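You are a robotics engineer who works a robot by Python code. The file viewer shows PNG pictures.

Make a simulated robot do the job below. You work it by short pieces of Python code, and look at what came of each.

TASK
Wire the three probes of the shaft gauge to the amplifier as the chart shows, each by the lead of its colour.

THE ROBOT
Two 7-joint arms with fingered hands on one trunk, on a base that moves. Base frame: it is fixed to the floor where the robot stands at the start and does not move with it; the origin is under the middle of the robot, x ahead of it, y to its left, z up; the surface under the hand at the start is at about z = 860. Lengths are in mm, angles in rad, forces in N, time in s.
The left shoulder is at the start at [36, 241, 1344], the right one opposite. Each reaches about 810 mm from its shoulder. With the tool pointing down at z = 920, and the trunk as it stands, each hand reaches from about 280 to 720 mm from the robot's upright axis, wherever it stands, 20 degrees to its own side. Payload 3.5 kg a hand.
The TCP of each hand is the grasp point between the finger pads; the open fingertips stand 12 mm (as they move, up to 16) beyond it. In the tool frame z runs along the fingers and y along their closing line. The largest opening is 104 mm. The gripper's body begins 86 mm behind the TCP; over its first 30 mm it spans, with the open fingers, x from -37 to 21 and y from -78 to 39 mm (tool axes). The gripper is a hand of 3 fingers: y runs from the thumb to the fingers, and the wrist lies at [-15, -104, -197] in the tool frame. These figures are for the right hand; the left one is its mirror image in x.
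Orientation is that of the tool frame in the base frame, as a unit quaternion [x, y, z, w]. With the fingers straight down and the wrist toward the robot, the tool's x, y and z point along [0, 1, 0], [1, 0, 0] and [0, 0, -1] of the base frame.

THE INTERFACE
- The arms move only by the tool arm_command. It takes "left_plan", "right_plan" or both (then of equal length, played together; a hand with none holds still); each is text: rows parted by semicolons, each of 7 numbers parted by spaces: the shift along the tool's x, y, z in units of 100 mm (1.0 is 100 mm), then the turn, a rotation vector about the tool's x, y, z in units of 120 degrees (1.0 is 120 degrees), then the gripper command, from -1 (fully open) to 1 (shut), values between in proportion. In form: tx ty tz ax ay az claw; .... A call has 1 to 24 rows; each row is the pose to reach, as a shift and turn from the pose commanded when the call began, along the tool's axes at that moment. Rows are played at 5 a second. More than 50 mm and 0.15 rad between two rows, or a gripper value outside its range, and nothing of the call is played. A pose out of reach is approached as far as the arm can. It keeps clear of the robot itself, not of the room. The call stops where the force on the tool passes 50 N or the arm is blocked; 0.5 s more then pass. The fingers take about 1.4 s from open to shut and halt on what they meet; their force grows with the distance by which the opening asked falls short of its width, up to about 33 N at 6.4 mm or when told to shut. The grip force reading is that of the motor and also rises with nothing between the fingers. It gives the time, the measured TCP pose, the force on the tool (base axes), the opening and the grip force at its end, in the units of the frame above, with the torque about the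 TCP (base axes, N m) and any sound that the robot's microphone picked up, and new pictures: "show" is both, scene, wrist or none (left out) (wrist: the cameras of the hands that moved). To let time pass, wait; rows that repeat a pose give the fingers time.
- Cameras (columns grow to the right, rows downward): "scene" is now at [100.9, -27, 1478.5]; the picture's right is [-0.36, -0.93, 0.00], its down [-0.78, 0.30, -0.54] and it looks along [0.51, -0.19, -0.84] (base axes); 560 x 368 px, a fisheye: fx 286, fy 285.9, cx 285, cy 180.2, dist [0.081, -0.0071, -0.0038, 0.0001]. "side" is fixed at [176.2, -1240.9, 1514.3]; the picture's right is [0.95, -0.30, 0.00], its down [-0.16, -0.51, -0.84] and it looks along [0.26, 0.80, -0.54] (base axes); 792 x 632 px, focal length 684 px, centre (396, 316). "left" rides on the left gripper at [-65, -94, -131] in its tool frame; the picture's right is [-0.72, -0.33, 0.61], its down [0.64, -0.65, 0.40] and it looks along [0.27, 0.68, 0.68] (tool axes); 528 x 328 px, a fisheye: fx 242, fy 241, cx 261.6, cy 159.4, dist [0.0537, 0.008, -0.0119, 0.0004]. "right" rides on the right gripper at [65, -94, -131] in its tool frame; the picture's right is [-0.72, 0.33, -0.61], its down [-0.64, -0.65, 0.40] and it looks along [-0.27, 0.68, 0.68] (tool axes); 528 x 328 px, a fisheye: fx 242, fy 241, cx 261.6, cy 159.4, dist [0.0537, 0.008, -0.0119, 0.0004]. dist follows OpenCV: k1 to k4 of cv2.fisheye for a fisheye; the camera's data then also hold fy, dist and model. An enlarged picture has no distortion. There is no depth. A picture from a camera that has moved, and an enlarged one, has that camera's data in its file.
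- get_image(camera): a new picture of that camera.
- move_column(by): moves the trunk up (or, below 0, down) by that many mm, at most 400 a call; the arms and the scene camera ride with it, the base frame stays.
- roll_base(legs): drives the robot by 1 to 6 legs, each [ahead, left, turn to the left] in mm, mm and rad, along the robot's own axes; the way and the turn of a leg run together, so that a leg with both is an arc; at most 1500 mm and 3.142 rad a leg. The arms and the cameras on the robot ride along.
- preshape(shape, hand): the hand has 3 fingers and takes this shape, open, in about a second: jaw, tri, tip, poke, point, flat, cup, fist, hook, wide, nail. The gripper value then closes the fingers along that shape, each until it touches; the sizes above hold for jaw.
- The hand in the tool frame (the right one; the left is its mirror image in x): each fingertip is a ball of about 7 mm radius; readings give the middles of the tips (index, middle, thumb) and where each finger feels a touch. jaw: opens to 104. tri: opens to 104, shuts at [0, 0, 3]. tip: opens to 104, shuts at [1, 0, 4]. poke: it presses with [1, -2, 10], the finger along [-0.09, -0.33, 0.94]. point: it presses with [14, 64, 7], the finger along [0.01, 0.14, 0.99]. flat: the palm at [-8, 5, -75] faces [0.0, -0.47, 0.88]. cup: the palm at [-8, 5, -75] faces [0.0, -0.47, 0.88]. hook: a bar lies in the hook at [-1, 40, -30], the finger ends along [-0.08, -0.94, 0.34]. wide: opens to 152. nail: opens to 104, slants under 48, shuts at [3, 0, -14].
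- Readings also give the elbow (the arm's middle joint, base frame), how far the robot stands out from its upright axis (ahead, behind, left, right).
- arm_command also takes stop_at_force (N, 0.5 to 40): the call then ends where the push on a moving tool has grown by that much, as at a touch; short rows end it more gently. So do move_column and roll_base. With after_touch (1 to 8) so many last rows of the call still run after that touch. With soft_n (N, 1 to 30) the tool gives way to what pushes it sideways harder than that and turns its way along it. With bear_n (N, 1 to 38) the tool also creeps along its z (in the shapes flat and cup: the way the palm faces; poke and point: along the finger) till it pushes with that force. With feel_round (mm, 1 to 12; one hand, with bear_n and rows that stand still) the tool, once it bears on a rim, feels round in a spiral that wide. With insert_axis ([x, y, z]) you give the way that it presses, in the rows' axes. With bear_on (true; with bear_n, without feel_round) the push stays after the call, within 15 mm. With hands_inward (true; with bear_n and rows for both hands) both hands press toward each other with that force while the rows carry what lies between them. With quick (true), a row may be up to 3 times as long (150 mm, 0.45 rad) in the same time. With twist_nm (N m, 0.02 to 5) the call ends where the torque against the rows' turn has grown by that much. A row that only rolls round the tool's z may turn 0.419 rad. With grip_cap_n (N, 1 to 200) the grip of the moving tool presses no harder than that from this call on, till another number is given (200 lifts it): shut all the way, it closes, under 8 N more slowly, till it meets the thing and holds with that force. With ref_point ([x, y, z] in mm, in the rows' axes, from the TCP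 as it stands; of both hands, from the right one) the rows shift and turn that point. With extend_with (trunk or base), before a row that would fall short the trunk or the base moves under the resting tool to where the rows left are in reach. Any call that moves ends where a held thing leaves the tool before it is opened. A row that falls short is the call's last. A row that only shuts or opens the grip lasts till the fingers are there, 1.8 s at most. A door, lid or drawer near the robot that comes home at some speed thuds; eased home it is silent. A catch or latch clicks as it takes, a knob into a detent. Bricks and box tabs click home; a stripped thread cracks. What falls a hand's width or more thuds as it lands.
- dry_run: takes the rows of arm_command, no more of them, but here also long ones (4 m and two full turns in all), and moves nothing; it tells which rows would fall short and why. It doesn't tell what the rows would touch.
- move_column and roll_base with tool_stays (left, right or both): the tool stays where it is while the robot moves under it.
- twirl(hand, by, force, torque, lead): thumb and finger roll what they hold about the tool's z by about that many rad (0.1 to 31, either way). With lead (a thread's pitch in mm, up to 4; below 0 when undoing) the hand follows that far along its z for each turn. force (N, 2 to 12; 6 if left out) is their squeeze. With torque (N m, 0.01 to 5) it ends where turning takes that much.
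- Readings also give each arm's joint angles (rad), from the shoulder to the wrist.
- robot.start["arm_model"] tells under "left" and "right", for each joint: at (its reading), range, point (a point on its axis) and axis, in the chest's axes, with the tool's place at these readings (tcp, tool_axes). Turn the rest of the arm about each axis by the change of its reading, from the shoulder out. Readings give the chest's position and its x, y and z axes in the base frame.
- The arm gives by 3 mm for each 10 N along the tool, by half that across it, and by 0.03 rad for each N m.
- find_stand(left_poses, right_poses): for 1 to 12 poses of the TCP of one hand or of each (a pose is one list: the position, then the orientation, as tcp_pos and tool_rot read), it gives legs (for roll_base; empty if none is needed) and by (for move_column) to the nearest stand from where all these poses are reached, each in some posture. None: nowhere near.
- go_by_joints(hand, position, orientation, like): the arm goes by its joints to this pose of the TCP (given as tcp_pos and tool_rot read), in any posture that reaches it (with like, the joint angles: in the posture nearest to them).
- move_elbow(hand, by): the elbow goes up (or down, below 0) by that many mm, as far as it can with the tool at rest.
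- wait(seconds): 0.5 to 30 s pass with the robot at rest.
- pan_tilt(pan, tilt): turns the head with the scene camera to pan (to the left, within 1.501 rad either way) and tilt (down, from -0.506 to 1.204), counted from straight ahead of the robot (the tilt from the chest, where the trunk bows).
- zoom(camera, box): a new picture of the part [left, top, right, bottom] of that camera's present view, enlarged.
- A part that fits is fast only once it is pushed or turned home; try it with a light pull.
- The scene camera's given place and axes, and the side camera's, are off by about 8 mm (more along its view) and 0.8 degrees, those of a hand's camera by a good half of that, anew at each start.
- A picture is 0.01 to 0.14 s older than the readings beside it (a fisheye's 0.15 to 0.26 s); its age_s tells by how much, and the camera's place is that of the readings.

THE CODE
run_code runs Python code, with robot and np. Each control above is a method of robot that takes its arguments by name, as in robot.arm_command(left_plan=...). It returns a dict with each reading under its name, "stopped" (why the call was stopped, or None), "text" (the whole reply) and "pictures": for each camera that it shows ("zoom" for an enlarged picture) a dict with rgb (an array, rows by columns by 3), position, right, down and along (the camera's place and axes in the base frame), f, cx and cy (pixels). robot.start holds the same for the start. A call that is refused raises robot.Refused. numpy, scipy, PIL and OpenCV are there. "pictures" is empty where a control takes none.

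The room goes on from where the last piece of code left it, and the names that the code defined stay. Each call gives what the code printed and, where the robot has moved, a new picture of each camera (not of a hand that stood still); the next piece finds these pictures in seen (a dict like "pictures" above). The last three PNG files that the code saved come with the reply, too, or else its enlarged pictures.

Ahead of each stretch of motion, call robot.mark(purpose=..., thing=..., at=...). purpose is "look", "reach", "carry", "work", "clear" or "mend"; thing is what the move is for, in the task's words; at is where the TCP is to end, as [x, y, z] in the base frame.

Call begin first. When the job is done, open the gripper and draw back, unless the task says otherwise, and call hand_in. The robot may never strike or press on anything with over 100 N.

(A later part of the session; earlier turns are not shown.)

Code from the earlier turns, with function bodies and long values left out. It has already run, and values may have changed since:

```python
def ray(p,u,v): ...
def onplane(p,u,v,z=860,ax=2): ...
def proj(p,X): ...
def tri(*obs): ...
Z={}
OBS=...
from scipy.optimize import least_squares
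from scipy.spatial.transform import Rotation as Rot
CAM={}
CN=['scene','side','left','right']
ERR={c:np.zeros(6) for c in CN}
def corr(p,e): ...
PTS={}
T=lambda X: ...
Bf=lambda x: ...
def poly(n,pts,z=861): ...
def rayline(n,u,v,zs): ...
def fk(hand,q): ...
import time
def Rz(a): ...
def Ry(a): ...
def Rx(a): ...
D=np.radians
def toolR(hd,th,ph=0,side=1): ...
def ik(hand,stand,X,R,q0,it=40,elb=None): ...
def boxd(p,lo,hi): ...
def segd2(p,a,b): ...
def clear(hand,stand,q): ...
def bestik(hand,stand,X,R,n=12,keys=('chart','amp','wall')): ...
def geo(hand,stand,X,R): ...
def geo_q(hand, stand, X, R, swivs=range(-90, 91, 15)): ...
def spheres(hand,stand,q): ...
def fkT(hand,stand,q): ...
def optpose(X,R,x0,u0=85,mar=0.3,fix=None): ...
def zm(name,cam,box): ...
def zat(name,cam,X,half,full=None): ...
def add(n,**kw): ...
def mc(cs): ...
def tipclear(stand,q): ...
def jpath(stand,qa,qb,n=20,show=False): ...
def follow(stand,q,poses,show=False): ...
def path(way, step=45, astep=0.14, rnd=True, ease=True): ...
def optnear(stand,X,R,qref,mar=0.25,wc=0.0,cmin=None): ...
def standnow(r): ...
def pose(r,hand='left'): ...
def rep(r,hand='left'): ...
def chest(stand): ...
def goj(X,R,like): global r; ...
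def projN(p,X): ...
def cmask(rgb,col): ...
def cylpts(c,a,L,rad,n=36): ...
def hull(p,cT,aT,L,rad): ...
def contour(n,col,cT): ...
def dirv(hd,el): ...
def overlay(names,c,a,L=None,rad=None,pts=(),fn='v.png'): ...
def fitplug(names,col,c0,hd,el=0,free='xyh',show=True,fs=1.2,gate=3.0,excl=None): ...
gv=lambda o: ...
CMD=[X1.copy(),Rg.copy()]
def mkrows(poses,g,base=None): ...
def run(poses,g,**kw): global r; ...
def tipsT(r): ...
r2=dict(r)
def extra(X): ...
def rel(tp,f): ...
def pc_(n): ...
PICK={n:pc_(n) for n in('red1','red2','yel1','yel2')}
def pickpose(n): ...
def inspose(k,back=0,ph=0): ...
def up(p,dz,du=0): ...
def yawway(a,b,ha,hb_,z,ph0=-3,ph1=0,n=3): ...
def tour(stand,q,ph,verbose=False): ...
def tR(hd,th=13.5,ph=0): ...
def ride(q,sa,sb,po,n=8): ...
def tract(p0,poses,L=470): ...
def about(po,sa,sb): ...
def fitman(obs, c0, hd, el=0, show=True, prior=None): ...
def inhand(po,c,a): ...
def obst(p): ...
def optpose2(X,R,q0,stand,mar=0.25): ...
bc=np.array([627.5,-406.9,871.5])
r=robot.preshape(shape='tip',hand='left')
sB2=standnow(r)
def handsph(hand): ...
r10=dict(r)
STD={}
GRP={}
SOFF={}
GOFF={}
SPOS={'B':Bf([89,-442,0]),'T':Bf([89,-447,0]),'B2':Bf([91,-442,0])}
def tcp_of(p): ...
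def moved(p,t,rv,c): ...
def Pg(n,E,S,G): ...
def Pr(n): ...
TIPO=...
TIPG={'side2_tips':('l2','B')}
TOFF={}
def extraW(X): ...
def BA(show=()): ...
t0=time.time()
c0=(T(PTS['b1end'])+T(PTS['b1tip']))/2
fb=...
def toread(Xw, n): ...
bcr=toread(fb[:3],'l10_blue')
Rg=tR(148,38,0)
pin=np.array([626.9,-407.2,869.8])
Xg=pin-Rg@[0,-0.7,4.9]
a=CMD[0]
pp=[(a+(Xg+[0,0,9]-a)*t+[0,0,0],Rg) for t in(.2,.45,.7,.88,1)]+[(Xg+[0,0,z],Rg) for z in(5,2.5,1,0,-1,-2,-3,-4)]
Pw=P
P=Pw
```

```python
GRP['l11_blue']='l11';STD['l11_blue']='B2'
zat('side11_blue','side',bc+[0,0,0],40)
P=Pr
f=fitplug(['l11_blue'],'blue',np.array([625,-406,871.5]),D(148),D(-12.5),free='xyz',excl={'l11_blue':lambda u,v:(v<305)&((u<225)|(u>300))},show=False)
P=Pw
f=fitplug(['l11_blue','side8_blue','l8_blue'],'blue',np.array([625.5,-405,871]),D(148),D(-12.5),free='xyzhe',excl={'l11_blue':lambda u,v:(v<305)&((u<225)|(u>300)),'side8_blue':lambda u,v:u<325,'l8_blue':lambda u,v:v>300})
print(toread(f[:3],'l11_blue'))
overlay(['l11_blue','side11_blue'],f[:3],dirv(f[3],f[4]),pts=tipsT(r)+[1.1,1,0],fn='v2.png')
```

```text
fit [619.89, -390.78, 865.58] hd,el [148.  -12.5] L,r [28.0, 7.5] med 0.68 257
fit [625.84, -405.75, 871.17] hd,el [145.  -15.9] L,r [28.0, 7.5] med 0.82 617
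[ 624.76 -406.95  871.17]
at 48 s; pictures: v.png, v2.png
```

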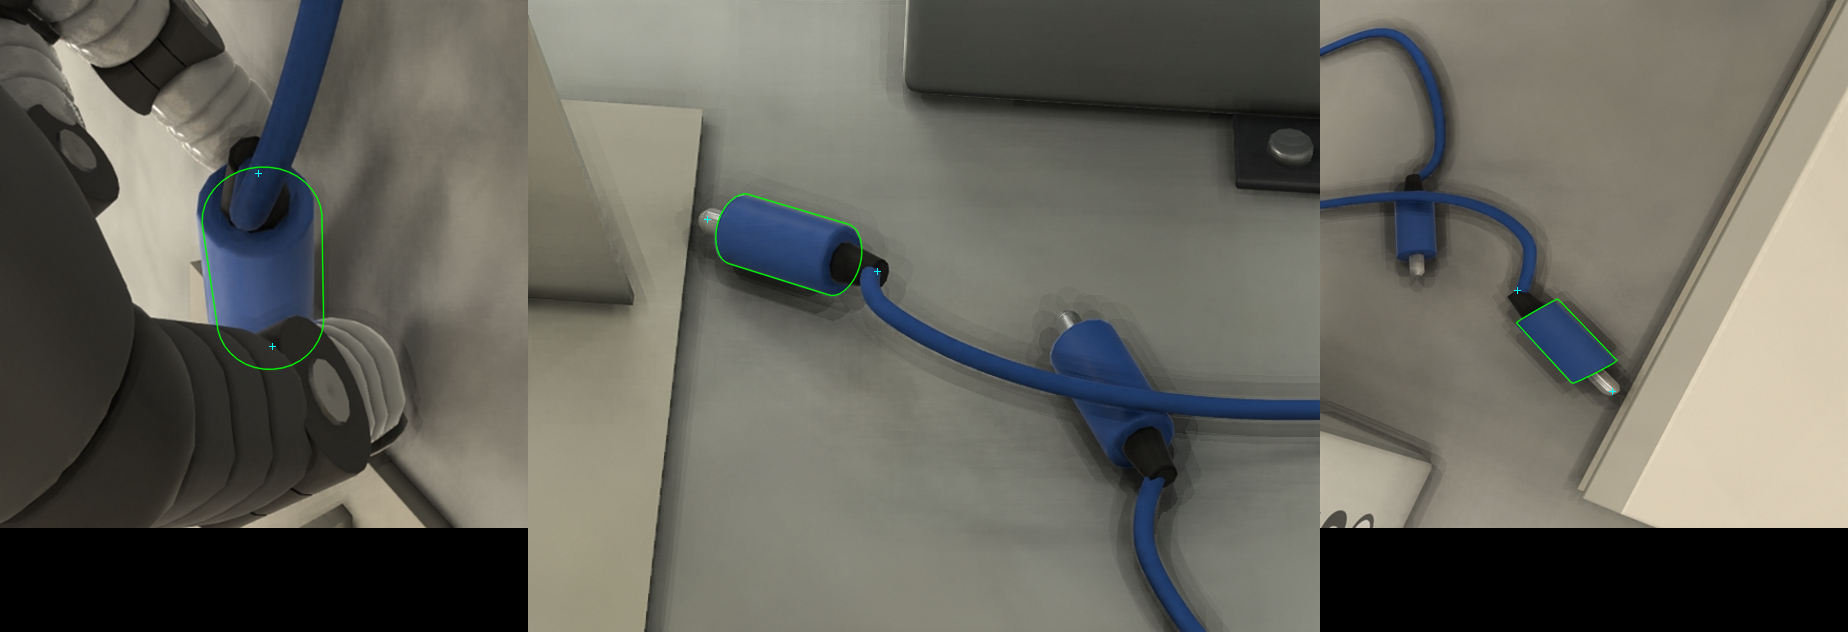

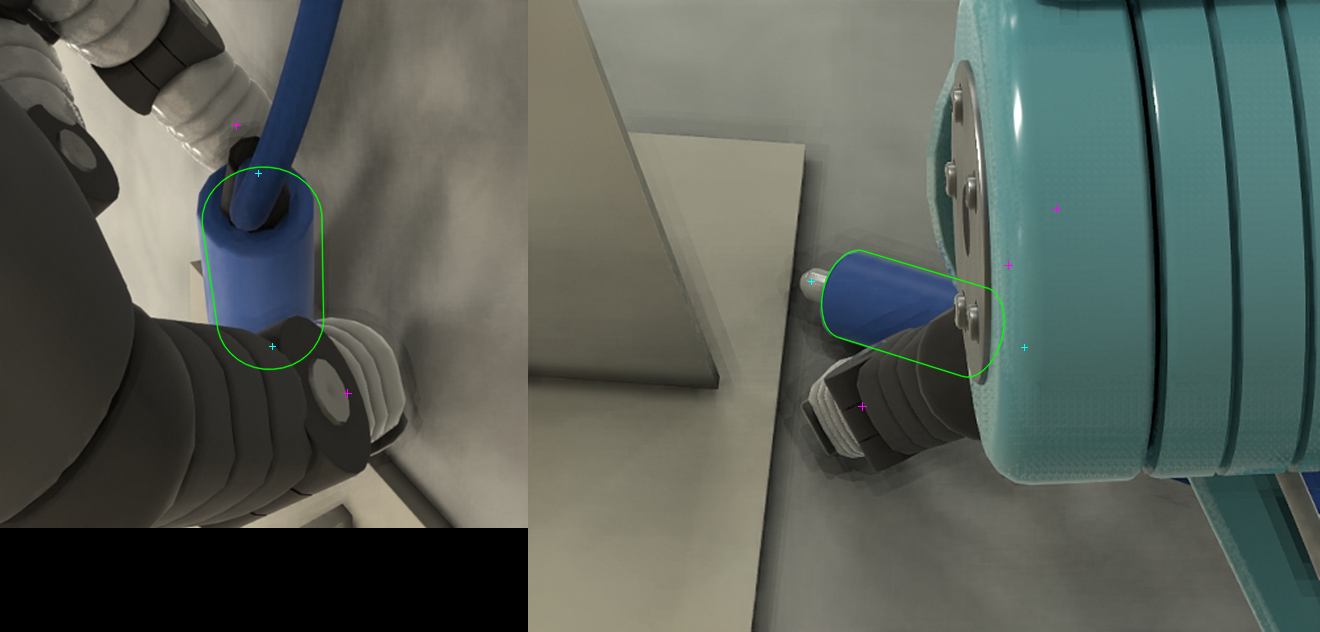

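```python
X=CMD[0]+Rz(D(148))@[2.5,-0.8,3.1];Rg=CMD[1].copy()
run([(X,Rg)]*5,[gv(27),1,1,1,1],grip_cap_n=16)
zat('l12_blue','left',bc+[0,0,0],45);zat('side12_blue','side',bc+[0,0,0],40)
```

```text
t 50.4 stopped None X [ 629.9 -407.3  875.1] F [-0.6  0.4  0.9] tq [ 0.    0.02 -0.01] open 9.4 grip 16.1
   q [0.962, 1.194, -1.801, 1.363, 1.463, -1.597, 2.222] elbow [ 617. -384. 1255.] tips [[-4.9, 10.7, 4.3], [8.6, -3.1, -56.0], [1.4, -12.3, 2.8]]
   > left_mean force: [-0.3, 0.03, 0.68]
   > left_touch: [[-3.4, 7.9, 4.3], -, [0.6, -7.3, 2.9]]
   > left joints allow a turn about the tool's z of: [1.745, -0.873]
   err [ 0.38  1.13 -0.1 ] [0. 0. 0.]
at 50 s; pictures: scene, left, side, 118_zoom.png, 120_zoom.png
```

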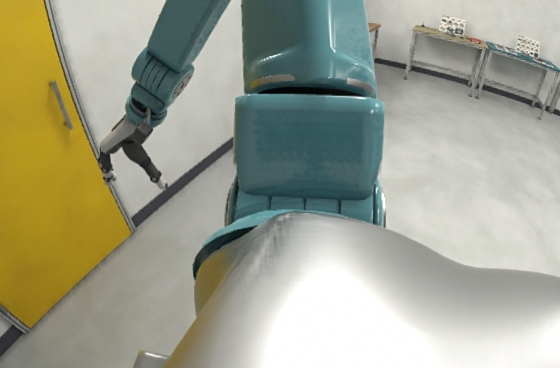

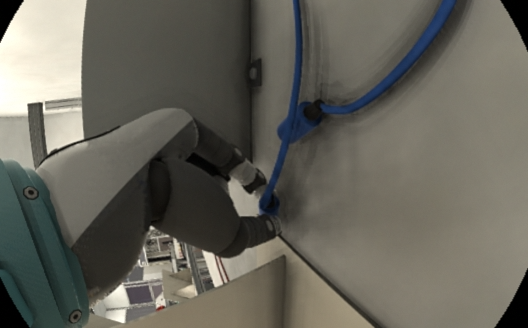

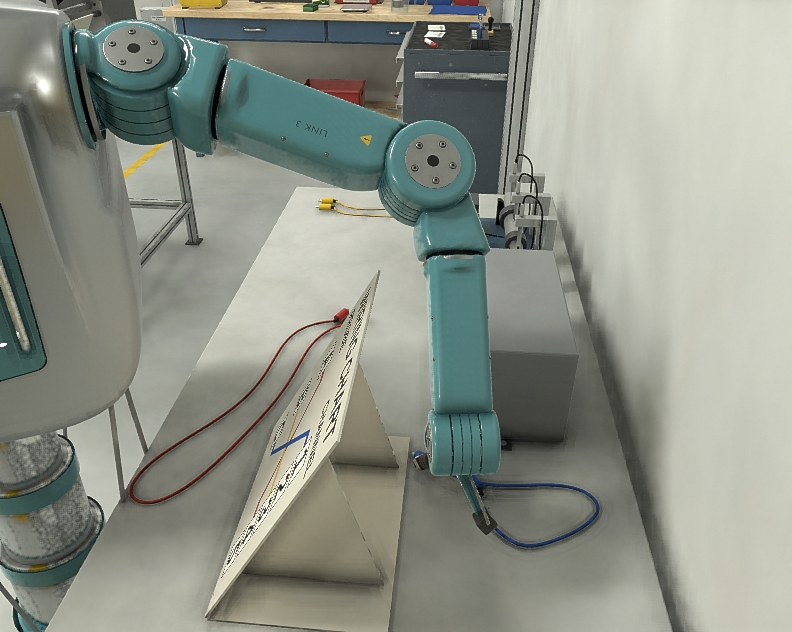

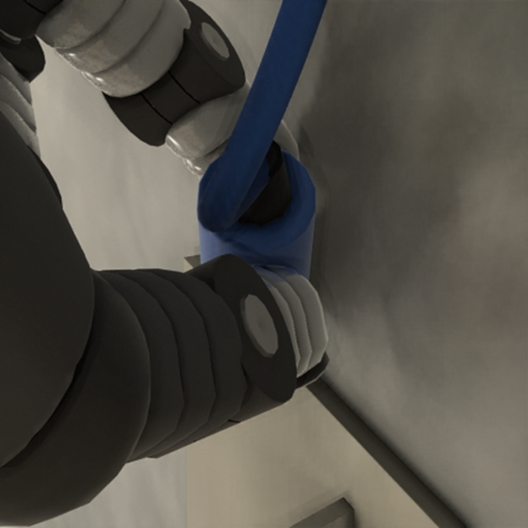

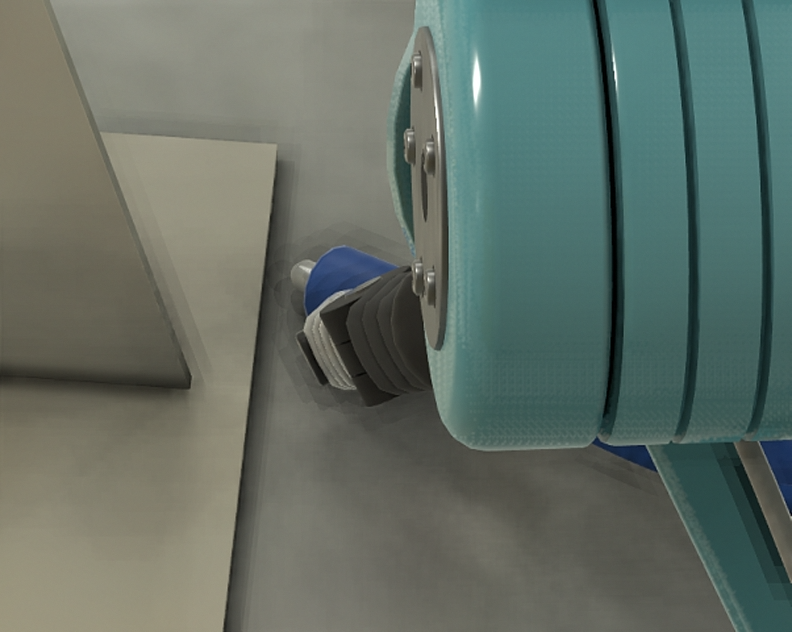

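```python
robot.mark(purpose='carry',thing='blue lead, first plug, to probe C',at=Bf(inspose('C')[0]).round().tolist())
X=CMD[0].copy()
run([(X+[1,-1,6],Rg),(X+[4,-3,18],Rg),(X+[8,-6,32],Rg),(X+[10,-7,40],Rg)],1)
zat('l13_blue','left',pose(r)[0]+[0,0,-3],45);zat('side13_blue','side',pose(r)[0],40)
```

```text
t 51.7 stopped None X [ 640.2 -413.6  915.2] F [ 0.2 -0.1 -0.4] tq [ 0.   -0.01 -0.02] open 9.8 grip 16.7
   q [1.033, 1.271, -1.761, 1.447, 1.45, -1.702, 2.215] elbow [ 620. -369. 1273.] tips [[-9.3, 10.3, 3.2], [8.7, -2.9, -58.2], [0.9, -10.4, 2.1]]
   > left_touch: [[-7.5, 7.1, 3.4], -, [-1.3, -7.4, 1.7]]
   > left joints allow a turn about the tool's z of: [3.316, -1.047]
   err [0.72 1.85 0.  ] [-0.05 -0.11 -0.11]
at 52 s; pictures: scene, left, side, 124_zoom.png, 126_zoom.png
```

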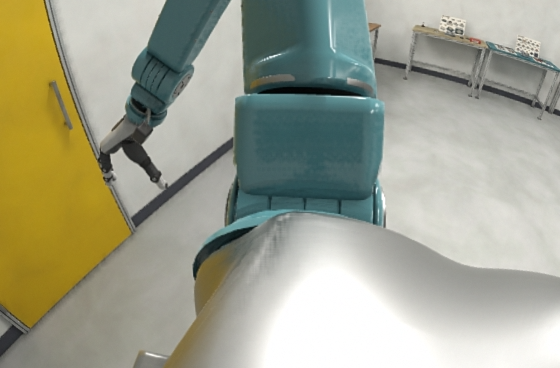

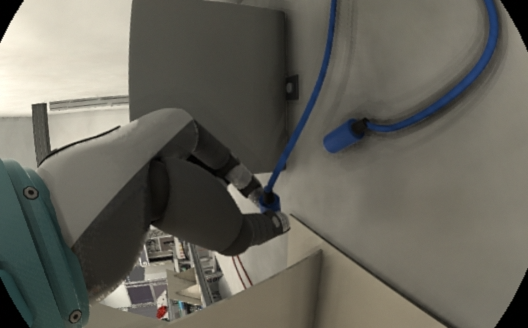

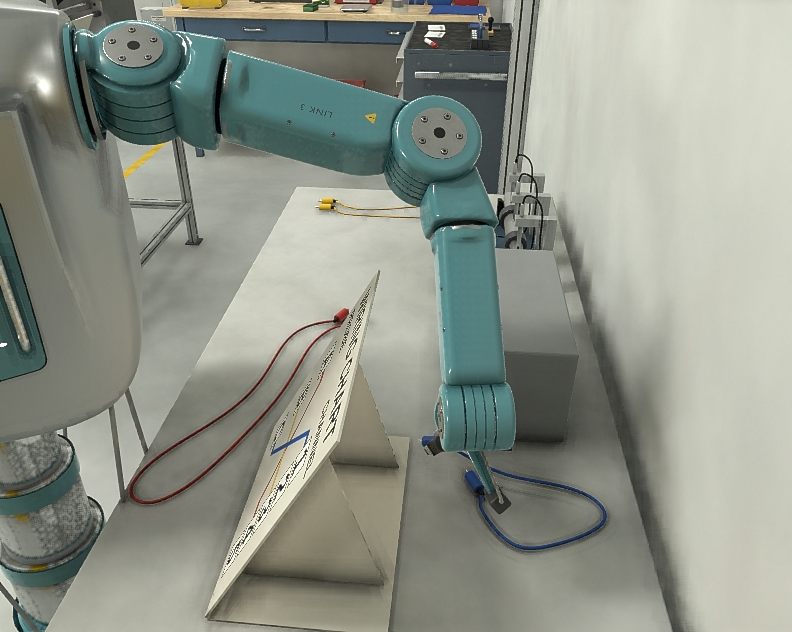

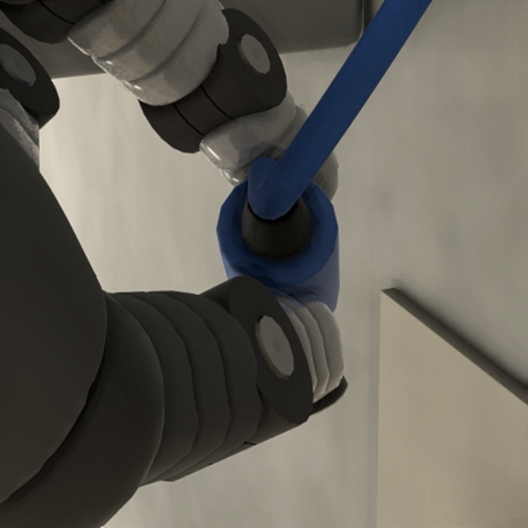

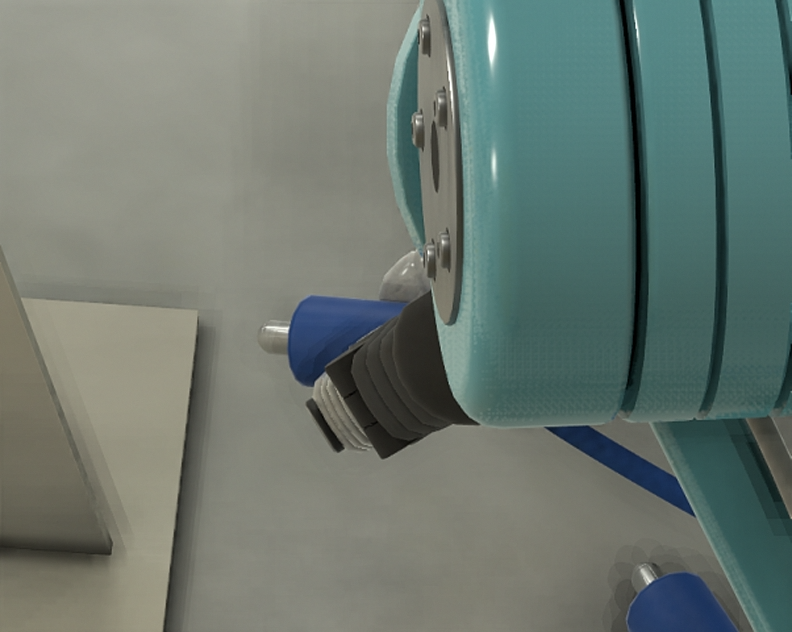

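```python
run([tuple(CMD)]*3,1,grip_cap_n=7)
zat('l14_blue','left',pose(r)[0]+[0,0,-3],45);zat('side14_blue','side',pose(r)[0],40)
```

```text
t 53.4 stopped None X [ 640.  -413.5  915. ] F [-0.6 -1.  -0.2] tq [ 0.01 -0.02 -0.04] open 7.3 grip 7.2
   q [1.033, 1.271, -1.763, 1.445, 1.45, -1.702, 2.213] elbow [ 620. -369. 1273.] tips [[0.5, 11.4, 4.3], [8.7, -2.9, -58.2], [-2.7, -12.2, 2.4]]
   > left_mean force: [-0.03, 0.08, 0.17]
   > left_touch: [[-0.7, 7.7, 4.1], -, [-1.8, -7.1, 4.1]]
   > left joints allow a turn about the tool's z of: [3.316, -1.047]
   err [ 0.55  1.99 -0.2 ] [-0.05 -0.11 -0.11]
at 53 s; pictures: scene, side, 130_zoom.png, 132_zoom.png
```

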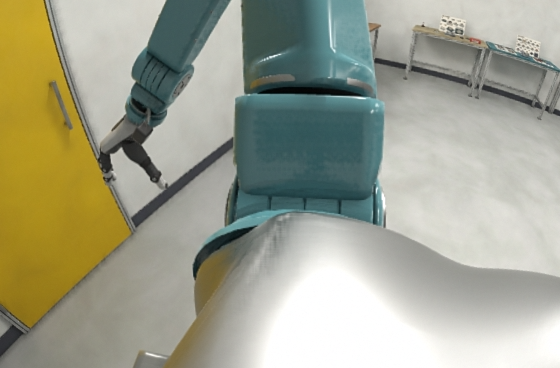

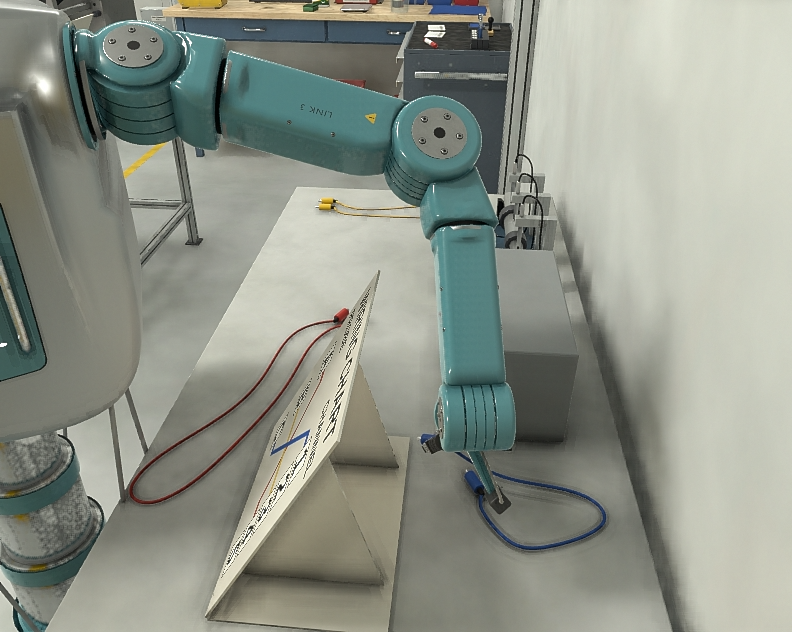

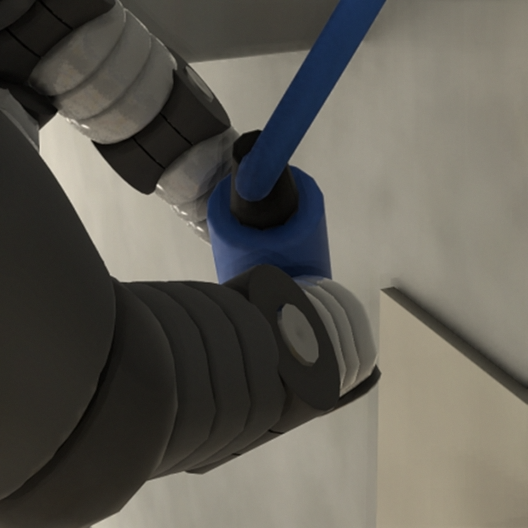

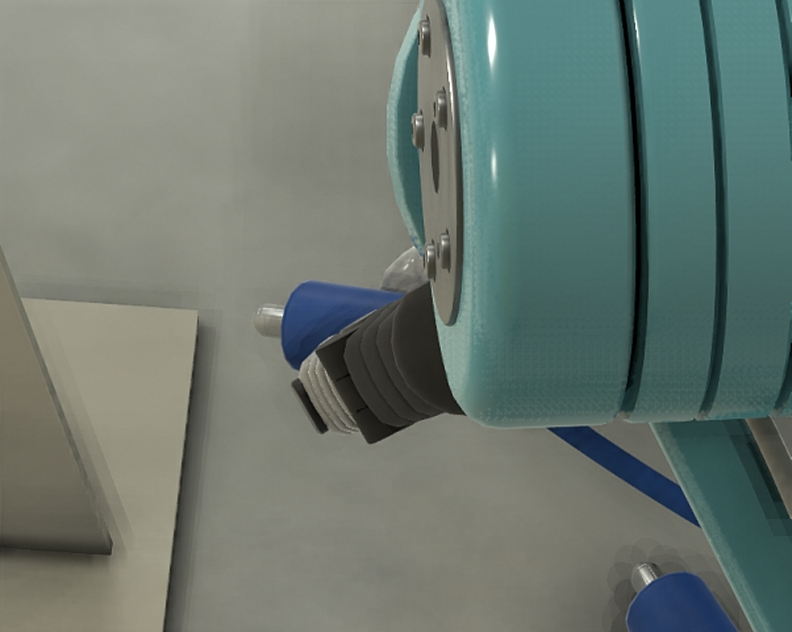

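```python
q=np.array(r['left_joint angles'])
H1=(np.array([705,-372,1062.]),tR(85,22,0))
pp=path([tuple(CMD),(np.array([690,-440,965.]),tR(135,33)),(np.array([735,-435,1040.]),tR(105,24)),H1],step=35);q2,c,m=follow(sB2,q,pp);print(q2,c,m,len(pp))
if c['chart']>25 and m>0.08:
    run(pp,1)
    zat('l15_blue','left',pose(r)[0]+[0,0,-3],45);zat('side15_blue','side',pose(r)[0],45)
```

```text
[ 1.25  2.05 -1.71  2.32  0.66 -1.42  1.49] {'chart': 27, 'amp': 45, 'wall': 118, 'gauge': 363, 'table': 192} 0.2 10
t 56.0 stopped None X [ 705.3 -371.  1062.7] F [-0.3  0.1  1. ] tq [0.02 0.04 0.02] open 8.6 grip 6.2
   q [1.239, 2.058, -1.717, 2.316, 0.646, -1.398, 1.492] elbow [ 544. -179. 1381.] tips [[0.5, 11.4, 4.3], [8.7, -2.9, -58.2], [-1.3, -12.2, 3.2]]
   > left_touch: [[-1.1, 7.7, 3.9], -, [-0.8, -6.8, 3.0]]
   > left joints allow a turn about the tool's z of: [3.316, -1.047]
   err [0.27 1.03 0.7 ] [ 0.12 -0.09 -0.41]
at 56 s; pictures: scene, left, side, 136_zoom.png, 138_zoom.png
```

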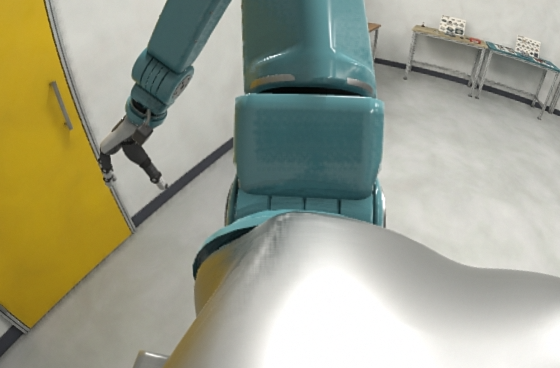

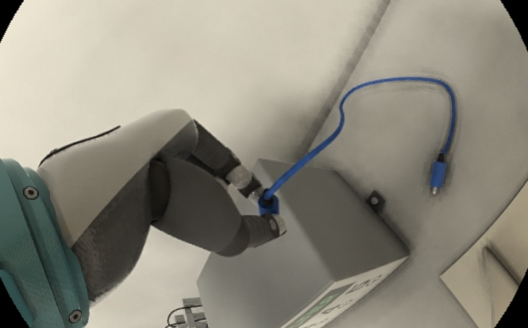

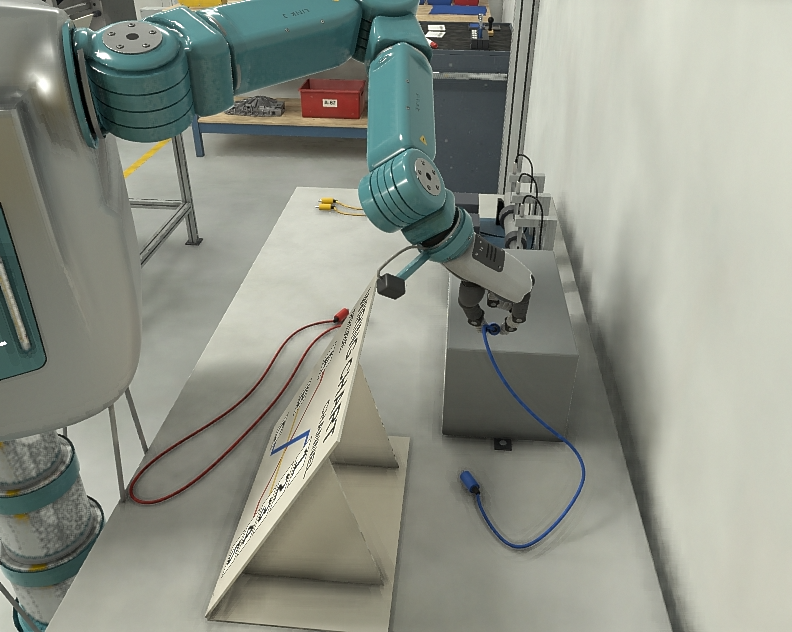

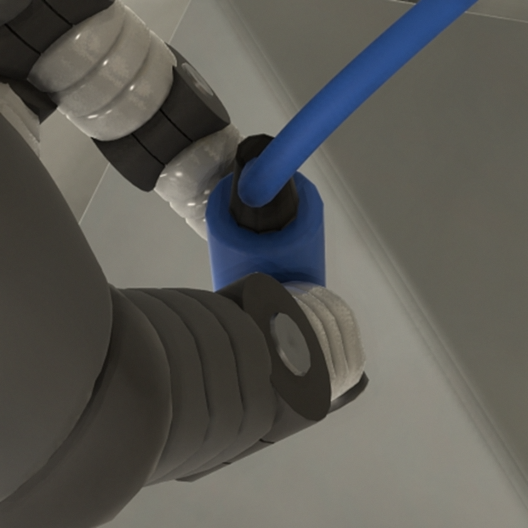

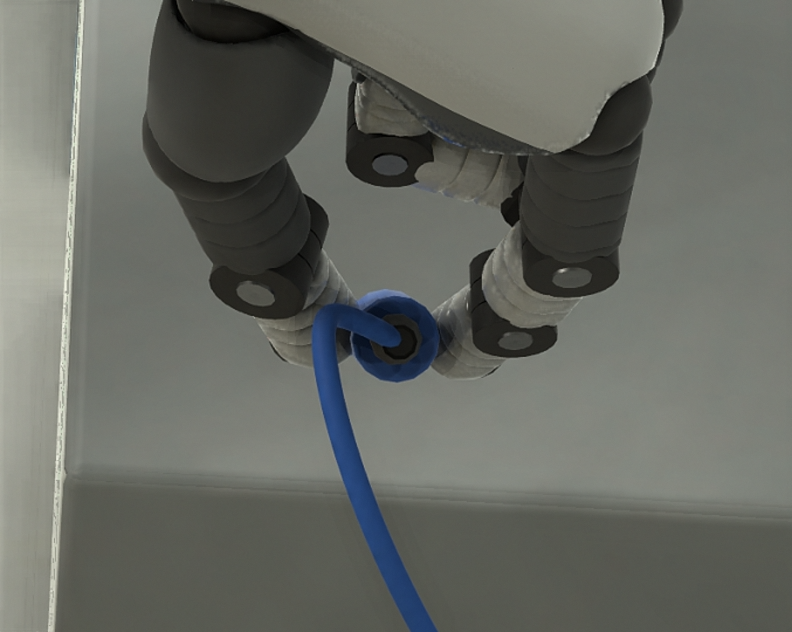

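```python
r15=dict(r)
r=robot.roll_base(legs=[[0,0,float(D(-23)-standnow(r)[2])]],tool_stays='left');rep(r);sT=standnow(r);print(sT,np.degrees(sT[2]));CMD[:]=pose(r)
zat('l16_blue','left',pose(r)[0]+[0,0,-3],45);zat('side16_blue','side',pose(r)[0],45)
H2=(np.array([440,-185,1000.]),tR(0,30,0))
way=[tuple(CMD),(np.array([675,-285,1085.]),tR(60,22,3)),(np.array([570,-210,1065.]),tR(30,25,3)),H2]
pm=path(way,step=40);q,c,m=follow(sT,np.array(r['left_joint angles']),pm);print(q,c,m,len(pm))
```

```text
t 64.2 stopped None X [ 703.  -361.6 1062.4] F [ 0.8  0.9 -0.5] tq [-0.02  0.02  0.02] open 12.4 grip 7.0
   q [1.396, 0.745, -1.557, 1.677, 0.665, -1.581, 1.164] elbow [ 501. -151. 1288.] tips [[-1.6, 11.2, 4.1], [8.7, -2.9, -58.2], [-1.3, -12.2, 3.2]]
   > left_touch: [[-1.0, 6.6, 3.2], -, [-0.7, -7.5, 2.8]]
(np.float64(90.8656959394533), np.float64(-444.522974998412), np.float64(-0.38905109802031046), -4.599999999999909) -22.290985931494287
[ 1.08  2.02 -2.02  2.4   0.4  -0.   -0.24] {'chart': 23, 'amp': 69, 'wall': 152, 'gauge': 277, 'table': 277} 0.07 12
at 64 s; pictures: scene, right, left, side, 142_zoom.png, 144_zoom.png
```

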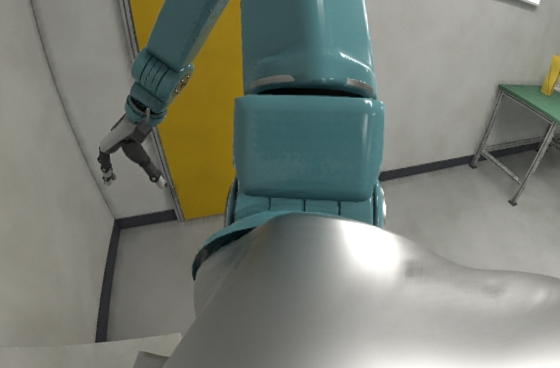

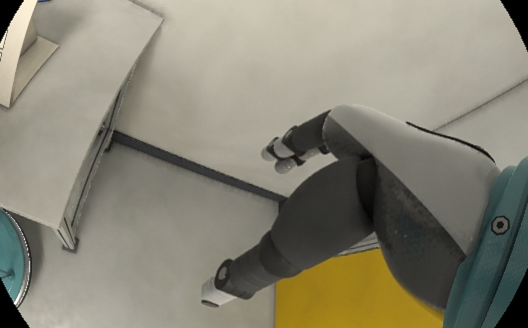

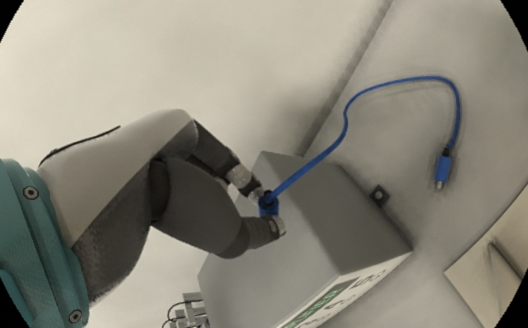

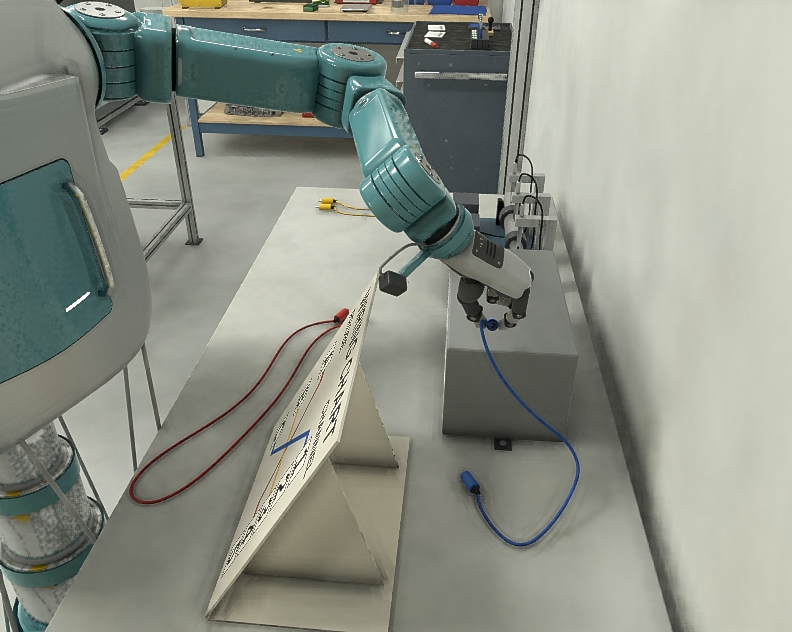

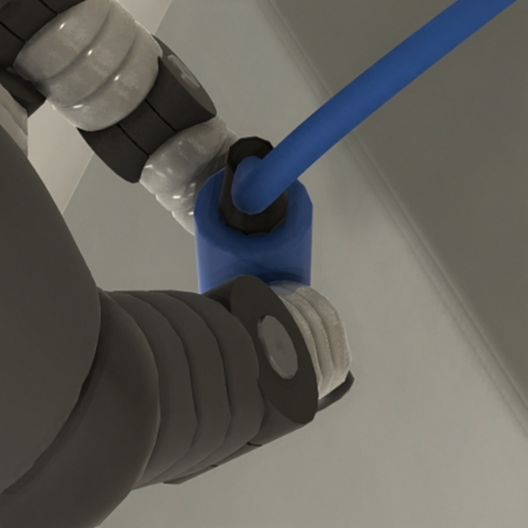

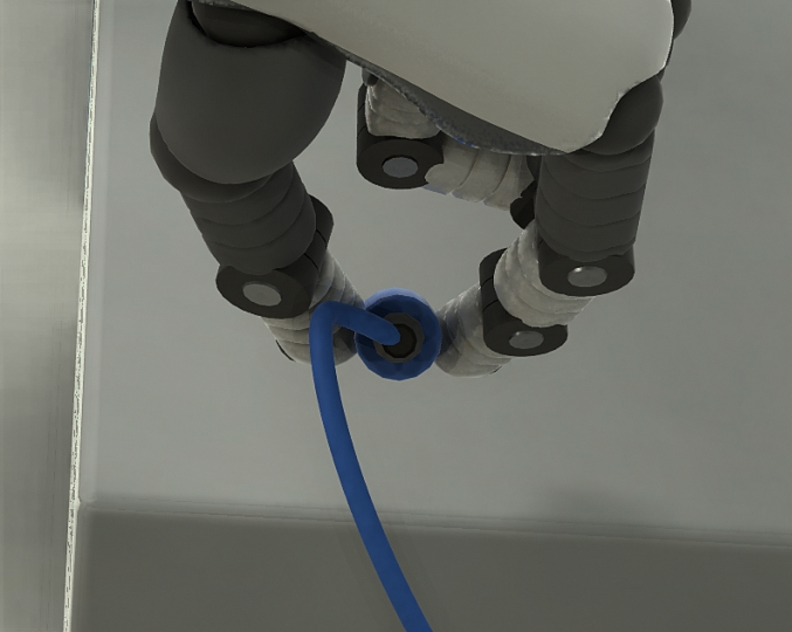

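```python
H2=(np.array([430,-185,990.]),tR(0,20,0))
way=[tuple(CMD),(np.array([680,-285,1085.]),tR(62,18,3)),(np.array([575,-205,1065.]),tR(30,18,3)),H2]
pm=path(way,step=35);q,c,m=follow(sT,np.array(r['left_joint angles']),pm);print(q,c,m,len(pm))
if c['chart']>25 and m>0.08:
    run(pm,1)
    zat('l17_blue','left',pose(r)[0]+[0,0,-3],45);zat('side17_blue','side',pose(r)[0],45)
```

```text
[ 1.01  1.97 -1.9   2.36  1.9  -0.15 -1.56] {'chart': 25, 'amp': 69, 'wall': 152, 'gauge': 271, 'table': 279} 0.14 13
at 64 s; pictures: none, as the robot has not moved
```

```python
run(pm,1)
zat('l17_blue','left',pose(r)[0]+[0,0,-3],45);zat('side17_blue','side',pose(r)[0],45)
```

```text
t 67.4 stopped None X [ 430.  -184.   991.3] F [-0.  -0.4  0. ] tq [ 0.   -0.01 -0.02] open 12.4 grip 7.0
   q [1.066, 1.976, -1.936, 2.36, 1.859, -0.169, -1.525] elbow [ 244.   68. 1378.] tips [[-1.6, 11.2, 4.1], [8.7, -2.9, -58.2], [-1.3, -12.2, 3.2]]
   > left_touch: [[-0.9, 6.9, 3.1], -, [-0.8, -7.9, 3.3]]
   > left joints allow a turn about the tool's z of: [2.793, -1.047]
   err [0.02 0.96 1.3 ] [-0.11  0.02  0.18]
at 68 s; pictures: scene, left, side, 148_zoom.png, 150_zoom.png
```

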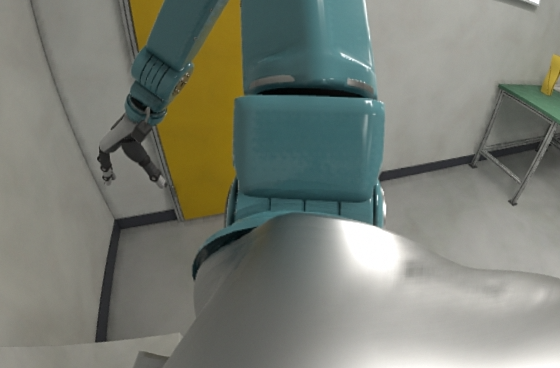

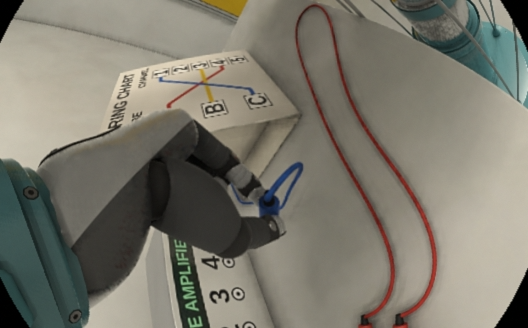

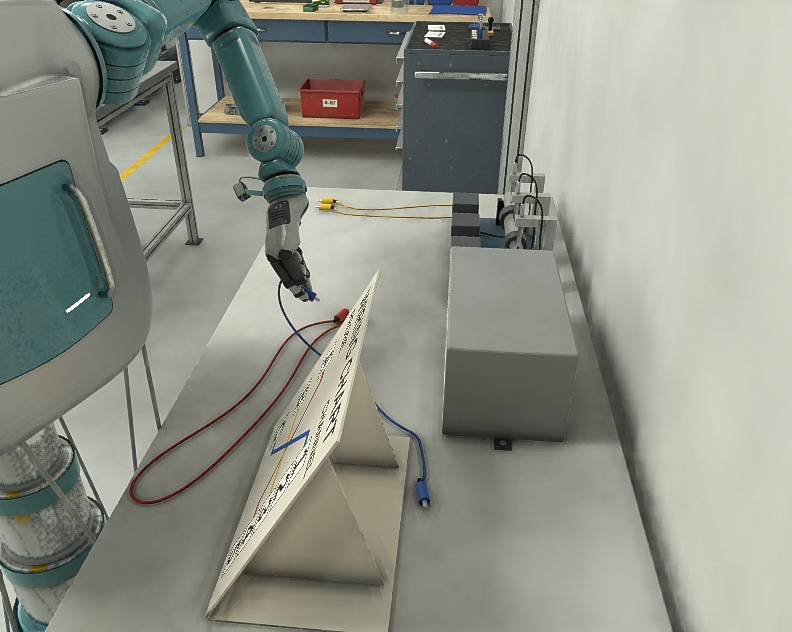

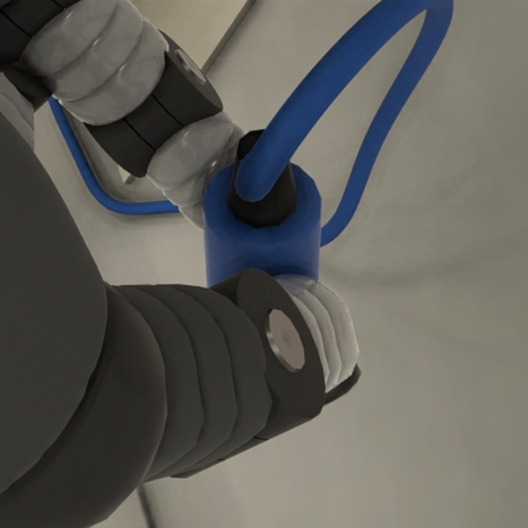

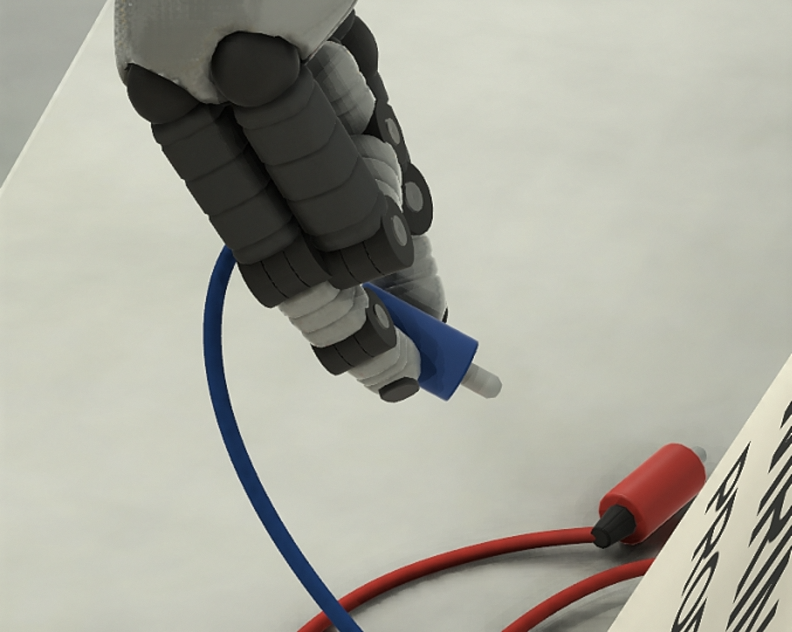

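```python
r17=dict(r);po=pose(r)
for n,g,s in(('l17_blue','l17','T2'),): GRP[n]=g
ih=inhand(po,*fitman({'side17_blue':dict(sil=[(478,343),(473,360),(459,385),(447,400),(425,388),(440,320),(400,299),(368,283)],tip=(501,389)),'l17_blue':dict(sil=[(203,210),(206,250),(207,280),(321,210),(319,250),(212,180),(311,180)],end=(262,150))},po[0]+[2,0,-5],0,D(-30)))
q=np.array(r['left_joint angles'])
H2b=(np.array([535,-185,965.]),tR(0,50,0))
for qref in([0.3,0.6,-0.3,1.9,0.6,-0.9,-0.4],[0.3,0.8,-0.5,1.9,1.2,-0.6,-0.9]):
    qb,ok=optnear(sT,*H2b,np.array(qref));print(ok,qb,fkT('left',sT,qb)[2][[3,5]].round(),jpath(sT,q,qb,12))
jpath(sT,q,qb,8,True)
```

```text
fit [ 432.93 -184.54  986.17] hd,el [  1.3 -30.5] rms 0.27
  in hand [0.98 0.5  5.82] pitch 50.4 yaw -1.0
True [-0.68  0.4   0.57  2.12  1.4  -0.81 -2.02] [[ 116.  -51. 1120.]
 [ 394.  -80. 1103.]] ({'chart': -10, 'amp': 91, 'wall': 336, 'gauge': 230, 'table': 201}, {'chart': -7, 'amp': 73, 'wall': 320, 'gauge': 225, 'table': 89})
False [-0.24  0.49  0.21  2.26  1.07 -1.1  -1.41] [[ 226.  -80. 1080.]
 [ 459. -209. 1169.]] ({'chart': -8, 'amp': 99, 'wall': 343, 'gauge': 297, 'table': 164}, {'chart': -7, 'amp': 83, 'wall': 329, 'gauge': 292, 'table': 116})
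[ 431. -185.  991.] 137 138
[ 445. -249.  993.] 89 75
[ 448. -321.  999.] 59 31
[ 450. -389. 1013.] 28 13
[ 462. -439. 1036.] 28 14
[ 491. -456. 1056.] 15 0
[ 529. -427. 1055.] -12 -10
[ 551. -349. 1021.] -8 26
at 68 s; pictures: v.png
```

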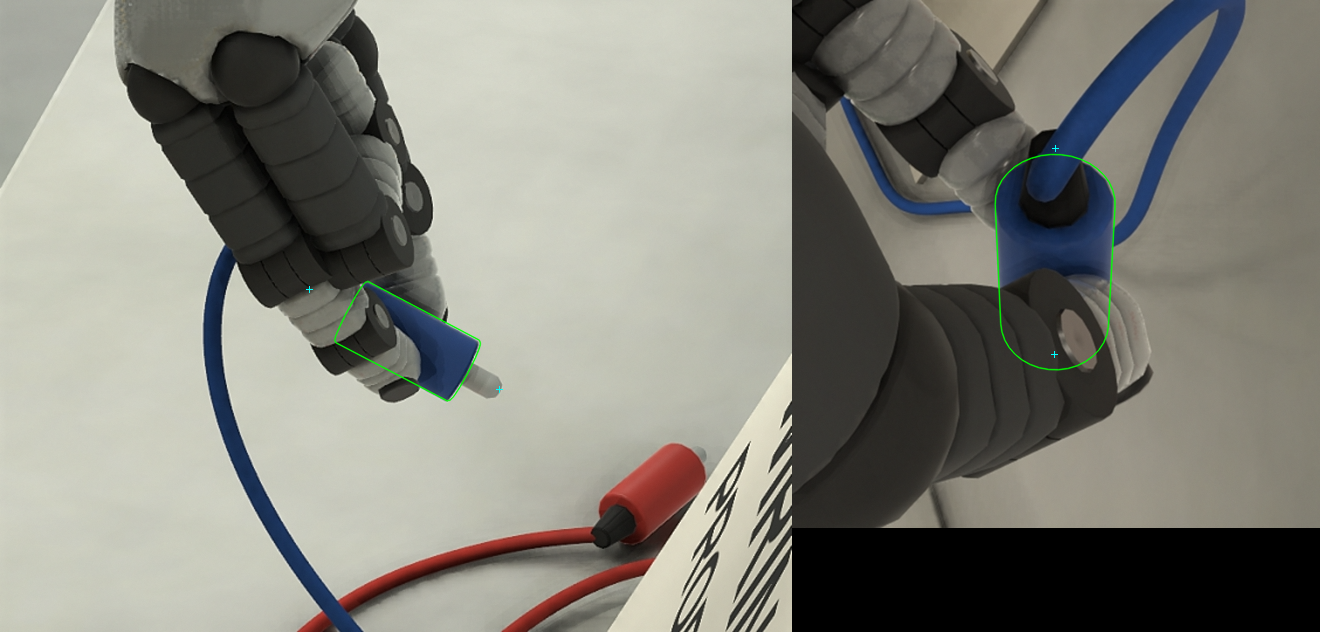

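```python
SK={k:T(PTS[k]) for k in('A','B','C','s1','s3','s4')};print(SK)
TH=30
def pickpose(n,side=1): c,h=PICK[n];R=toolR(h,D(TH),0,side);return c+Rz(h)@[-3,0,0.5]-R@[0,0,4],R
def inspose(k,back=0,ph=0,th=None,side=1): R=toolR(0,D(th or TH),D(ph),side);return SK[k]+[-17-back,0,0]-R@[0,0,4],R
def yawway(a,b,ha,hb_,z,ph0=0,ph1=0,n=3):
    out=[]
    for t in np.linspace(0,1,n+2)[1:-1]:
        X=a[0]*(1-t)+b[0]*t;X[2]=z;out.append((X,toolR(ha+(hb_-ha)*t,D(TH),D(ph0+(ph1-ph0)*t),1)))
    return out
pm=path([tuple(CMD),H2b],step=30);q1,c,m=follow(sT,q,pm,True);print(c,m)
for stM in((70,-55,sT[2],-5),(40,-55,sT[2],-5)):
    H3=about(H2b,sT,stM);pd_=path([H3,inspose('C',45,0,50),inspose('C',0,0,50)]);q2,c,m=follow(stM,q1,pd_);print(H3[0],q2,c,m,fkT('left',stM,q2)[2][3])
    PICK['blu2']=(np.array([585,-240,868.]),D(-75))
    for side in(1,-1):
        h=PICK['blu2'][1]+(0 if side>0 else 2*np.pi)
        pk=pickpose('blu2',side);o=geo_q('left',stM,*pk);print('side',side)
        for m,c,qq,E in sorted(o,key=lambda a:-a[0])[:3]: print('   pick',round(m,2),c['amp'],c['chart'],qq,E.round())
        o=geo_q('left',stM,*inspose('s1',0,0,None,side))
        for m,c,qq,E in sorted(o,key=lambda a:-a[0])[:3]: print('   ins',round(m,2),c['amp'],c['chart'],qq,E.round())
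```

```text
{'A': array([649.93, 304.4 , 905.71]), 'B': array([649.66, 194.62, 905.69]), 'C': array([649.32,  84.27, 905.68]), 's1': array([649.92, -84.15, 904.66]), 's3': array([ 649.26, -195.92,  904.59]), 's4': array([ 648.98, -252.42,  904.65])}
True [ 443. -185.  987.] [ 1.08  1.95 -1.97  2.34  1.83 -0.1  -1.55] 133 201 [ 249.   64. 1376.]
True [ 469. -185.  981.] [ 1.13  1.91 -2.05  2.3   1.79  0.03 -1.6 ] 125 179 [ 258.   64. 1363.]
True [ 496. -185.  974.] [ 1.23  1.85 -2.17  2.24  1.69  0.16 -1.6 ] 121 156 [ 269.   63. 1348.]
True [ 522. -185.  968.] [ 1.25  1.77 -2.25  2.16  1.63  0.33 -1.62] 122 132 [ 290.   59. 1337.]
True [ 535. -185.  965.] [ 1.26  1.72 -2.28  2.12  1.62  0.43 -1.63] 124 120 [ 302.   55. 1331.]
{'chart': 121, 'amp': 120, 'wall': 367, 'gauge': 230, 'table': 202} 0.17
[514.13 204.52 965.  ] [ 1.27  1.11 -2.23  1.75  2.15  0.53 -1.8 ] {'chart': 409, 'amp': 92, 'wall': 273, 'gauge': 26, 'table': 146} 0.26 [ 421.22  342.24 1270.98]
side 1
   ins 0.96 17 261 [ 0.55  0.62 -0.83  1.55  0.73 -0.71 -0.71] [ 384.  246. 1123.]
   ins 0.96 17 261 [ 0.61  0.66 -0.94  1.55  0.73 -0.66 -0.62] [ 396.  252. 1136.]
   ins 0.96 16 261 [ 0.98  0.76 -1.5   1.55  0.64 -0.45 -0.16] [ 442.  255. 1199.]
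side -1
   pick 0.61 22 80 [ 0.85  0.21 -1.47  1.24  0.02 -1.07  2.27] [ 409.  104. 1134.]
   pick 0.53 22 80 [ 0.6   0.13 -1.04  1.24 -0.2  -1.05  1.96] [ 358.  103. 1091.]
   pick 0.28 22 80 [ 1.21  0.13 -2.09  1.24  0.33 -1.01  2.72] [ 451.   65. 1209.]
   ins 0.37 17 118 [ 1.25  0.04 -2.    0.93 -2.16  1.64  0.12] [ 445.   36. 1221.]
   ins 0.3 17 118 [ 1.17  0.07 -1.81  0.93 -2.35  1.71  0.06] [ 440.   46. 1203.]
   ins 0.24 17 118 [ 0.64 -0.16 -0.51  0.93  2.53  1.77 -0.56] [ 343.   25. 1110.]
[484.13 204.52 965.  ] [ 1.27  1.07 -2.19  1.64  2.08  0.46 -1.69] {'chart': 408, 'amp': 92, 'wall': 273, 'gauge': 26, 'table': 146} 0.27 [ 397.75  333.14 1268.8 ]
side 1
   ins 1.07 17 261 [ 0.77  0.67 -1.11  1.42  0.87 -0.56 -0.65] [ 391.  242. 1160.]
   ins 1.06 17 261 [ 0.76  0.66 -1.08  1.42  0.87 -0.57 -0.66] [ 389.  241. 1157.]
   ins 1.02 17 261 [ 0.67  0.62 -0.93  1.42  0.86 -0.64 -0.76] [ 376.  237. 1141.]
side -1
   pick 0.51 22 80 [ 0.65  0.1  -1.    1.12 -0.17 -0.97  1.91] [ 337.   92. 1100.]
   pick 0.5 22 80 [ 1.1   0.17 -1.85  1.12  0.25 -0.95  2.5 ] [ 411.   79. 1183.]
   pick 0.49 22 80 [ 0.63  0.09 -0.95  1.12 -0.19 -0.96  1.88] [ 332.   90. 1097.]
   ins 0.39 17 118 [ 1.21 -0.01 -1.94  0.72 -2.22  1.58 -0.02] [ 406.   24. 1213.]
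   ins 0.39 17 118 [ 1.23 -0.01 -1.97  0.72 -2.19  1.57 -0.01] [ 406.   23. 1215.]
   ins 0.38 17 118 [ 1.16  0.01 -1.77  0.72 -2.39  1.63 -0.06] [ 402.   30. 1201.]
at 68 s; pictures: none, as the robot has not moved
```

```python
run(pm,1)
r=robot.pan_tilt(pan=0.42,tilt=0.85)
s0=standnow(r);dv=Rz(s0[2]).T@[65-s0[0],-45-s0[1],0]
r=robot.roll_base(legs=[[float(dv[0]),float(dv[1]),0]],stop_at_force=None) if False else robot.roll_base(legs=[[float(dv[0]),float(dv[1]),0]])
rep(r);stM=standnow(r);print(stM,np.degrees(stM[2]));CMD[:]=pose(r)
```

```text
t 68.9 stopped None X [ 537.1 -184.8  966. ] F [-0.3  0.5 -0.4] tq [-0.   -0.02  0.  ] open 12.4 grip 6.7
   q [0.995, 1.696, -2.04, 2.122, 1.648, 0.459, -1.639] elbow [ 309.   53. 1336.] tips [[-1.6, 11.2, 4.1], [8.7, -2.9, -58.2], [-1.3, -12.2, 3.2]]
   > left_touch: [[-1.1, 7.7, 2.7], -, [-0.7, -7.9, 3.2]]
   > left joints allow a turn about the tool's z of: [0.175, -4.189]
   err [2.09 0.2  1.  ] [0.39 0.14 0.09]
t 74.0 stopped None X [507.5 219.8 965.6] F [-0.2 -0.6 -0.4] tq [-0.01 -0.04 -0.01] open 12.4 grip 7.3
   q [0.993, 1.695, -2.042, 2.121, 1.632, 0.468, -1.621] elbow [ 282.  458. 1337.] tips [[-1.6, 11.2, 4.1], [8.7, -2.9, -58.2], [-1.3, -12.2, 3.2]]
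   > left_touch: [[-0.1, 7.0, 3.6], -, [-1.7, -8.6, 2.5]]
(np.float64(62.00729795949501), np.float64(-41.18901552310283), np.float64(-0.38105109802031045), -6.699999999999818) -21.832619695389628
at 74 s; pictures: scene, right, left, side
```

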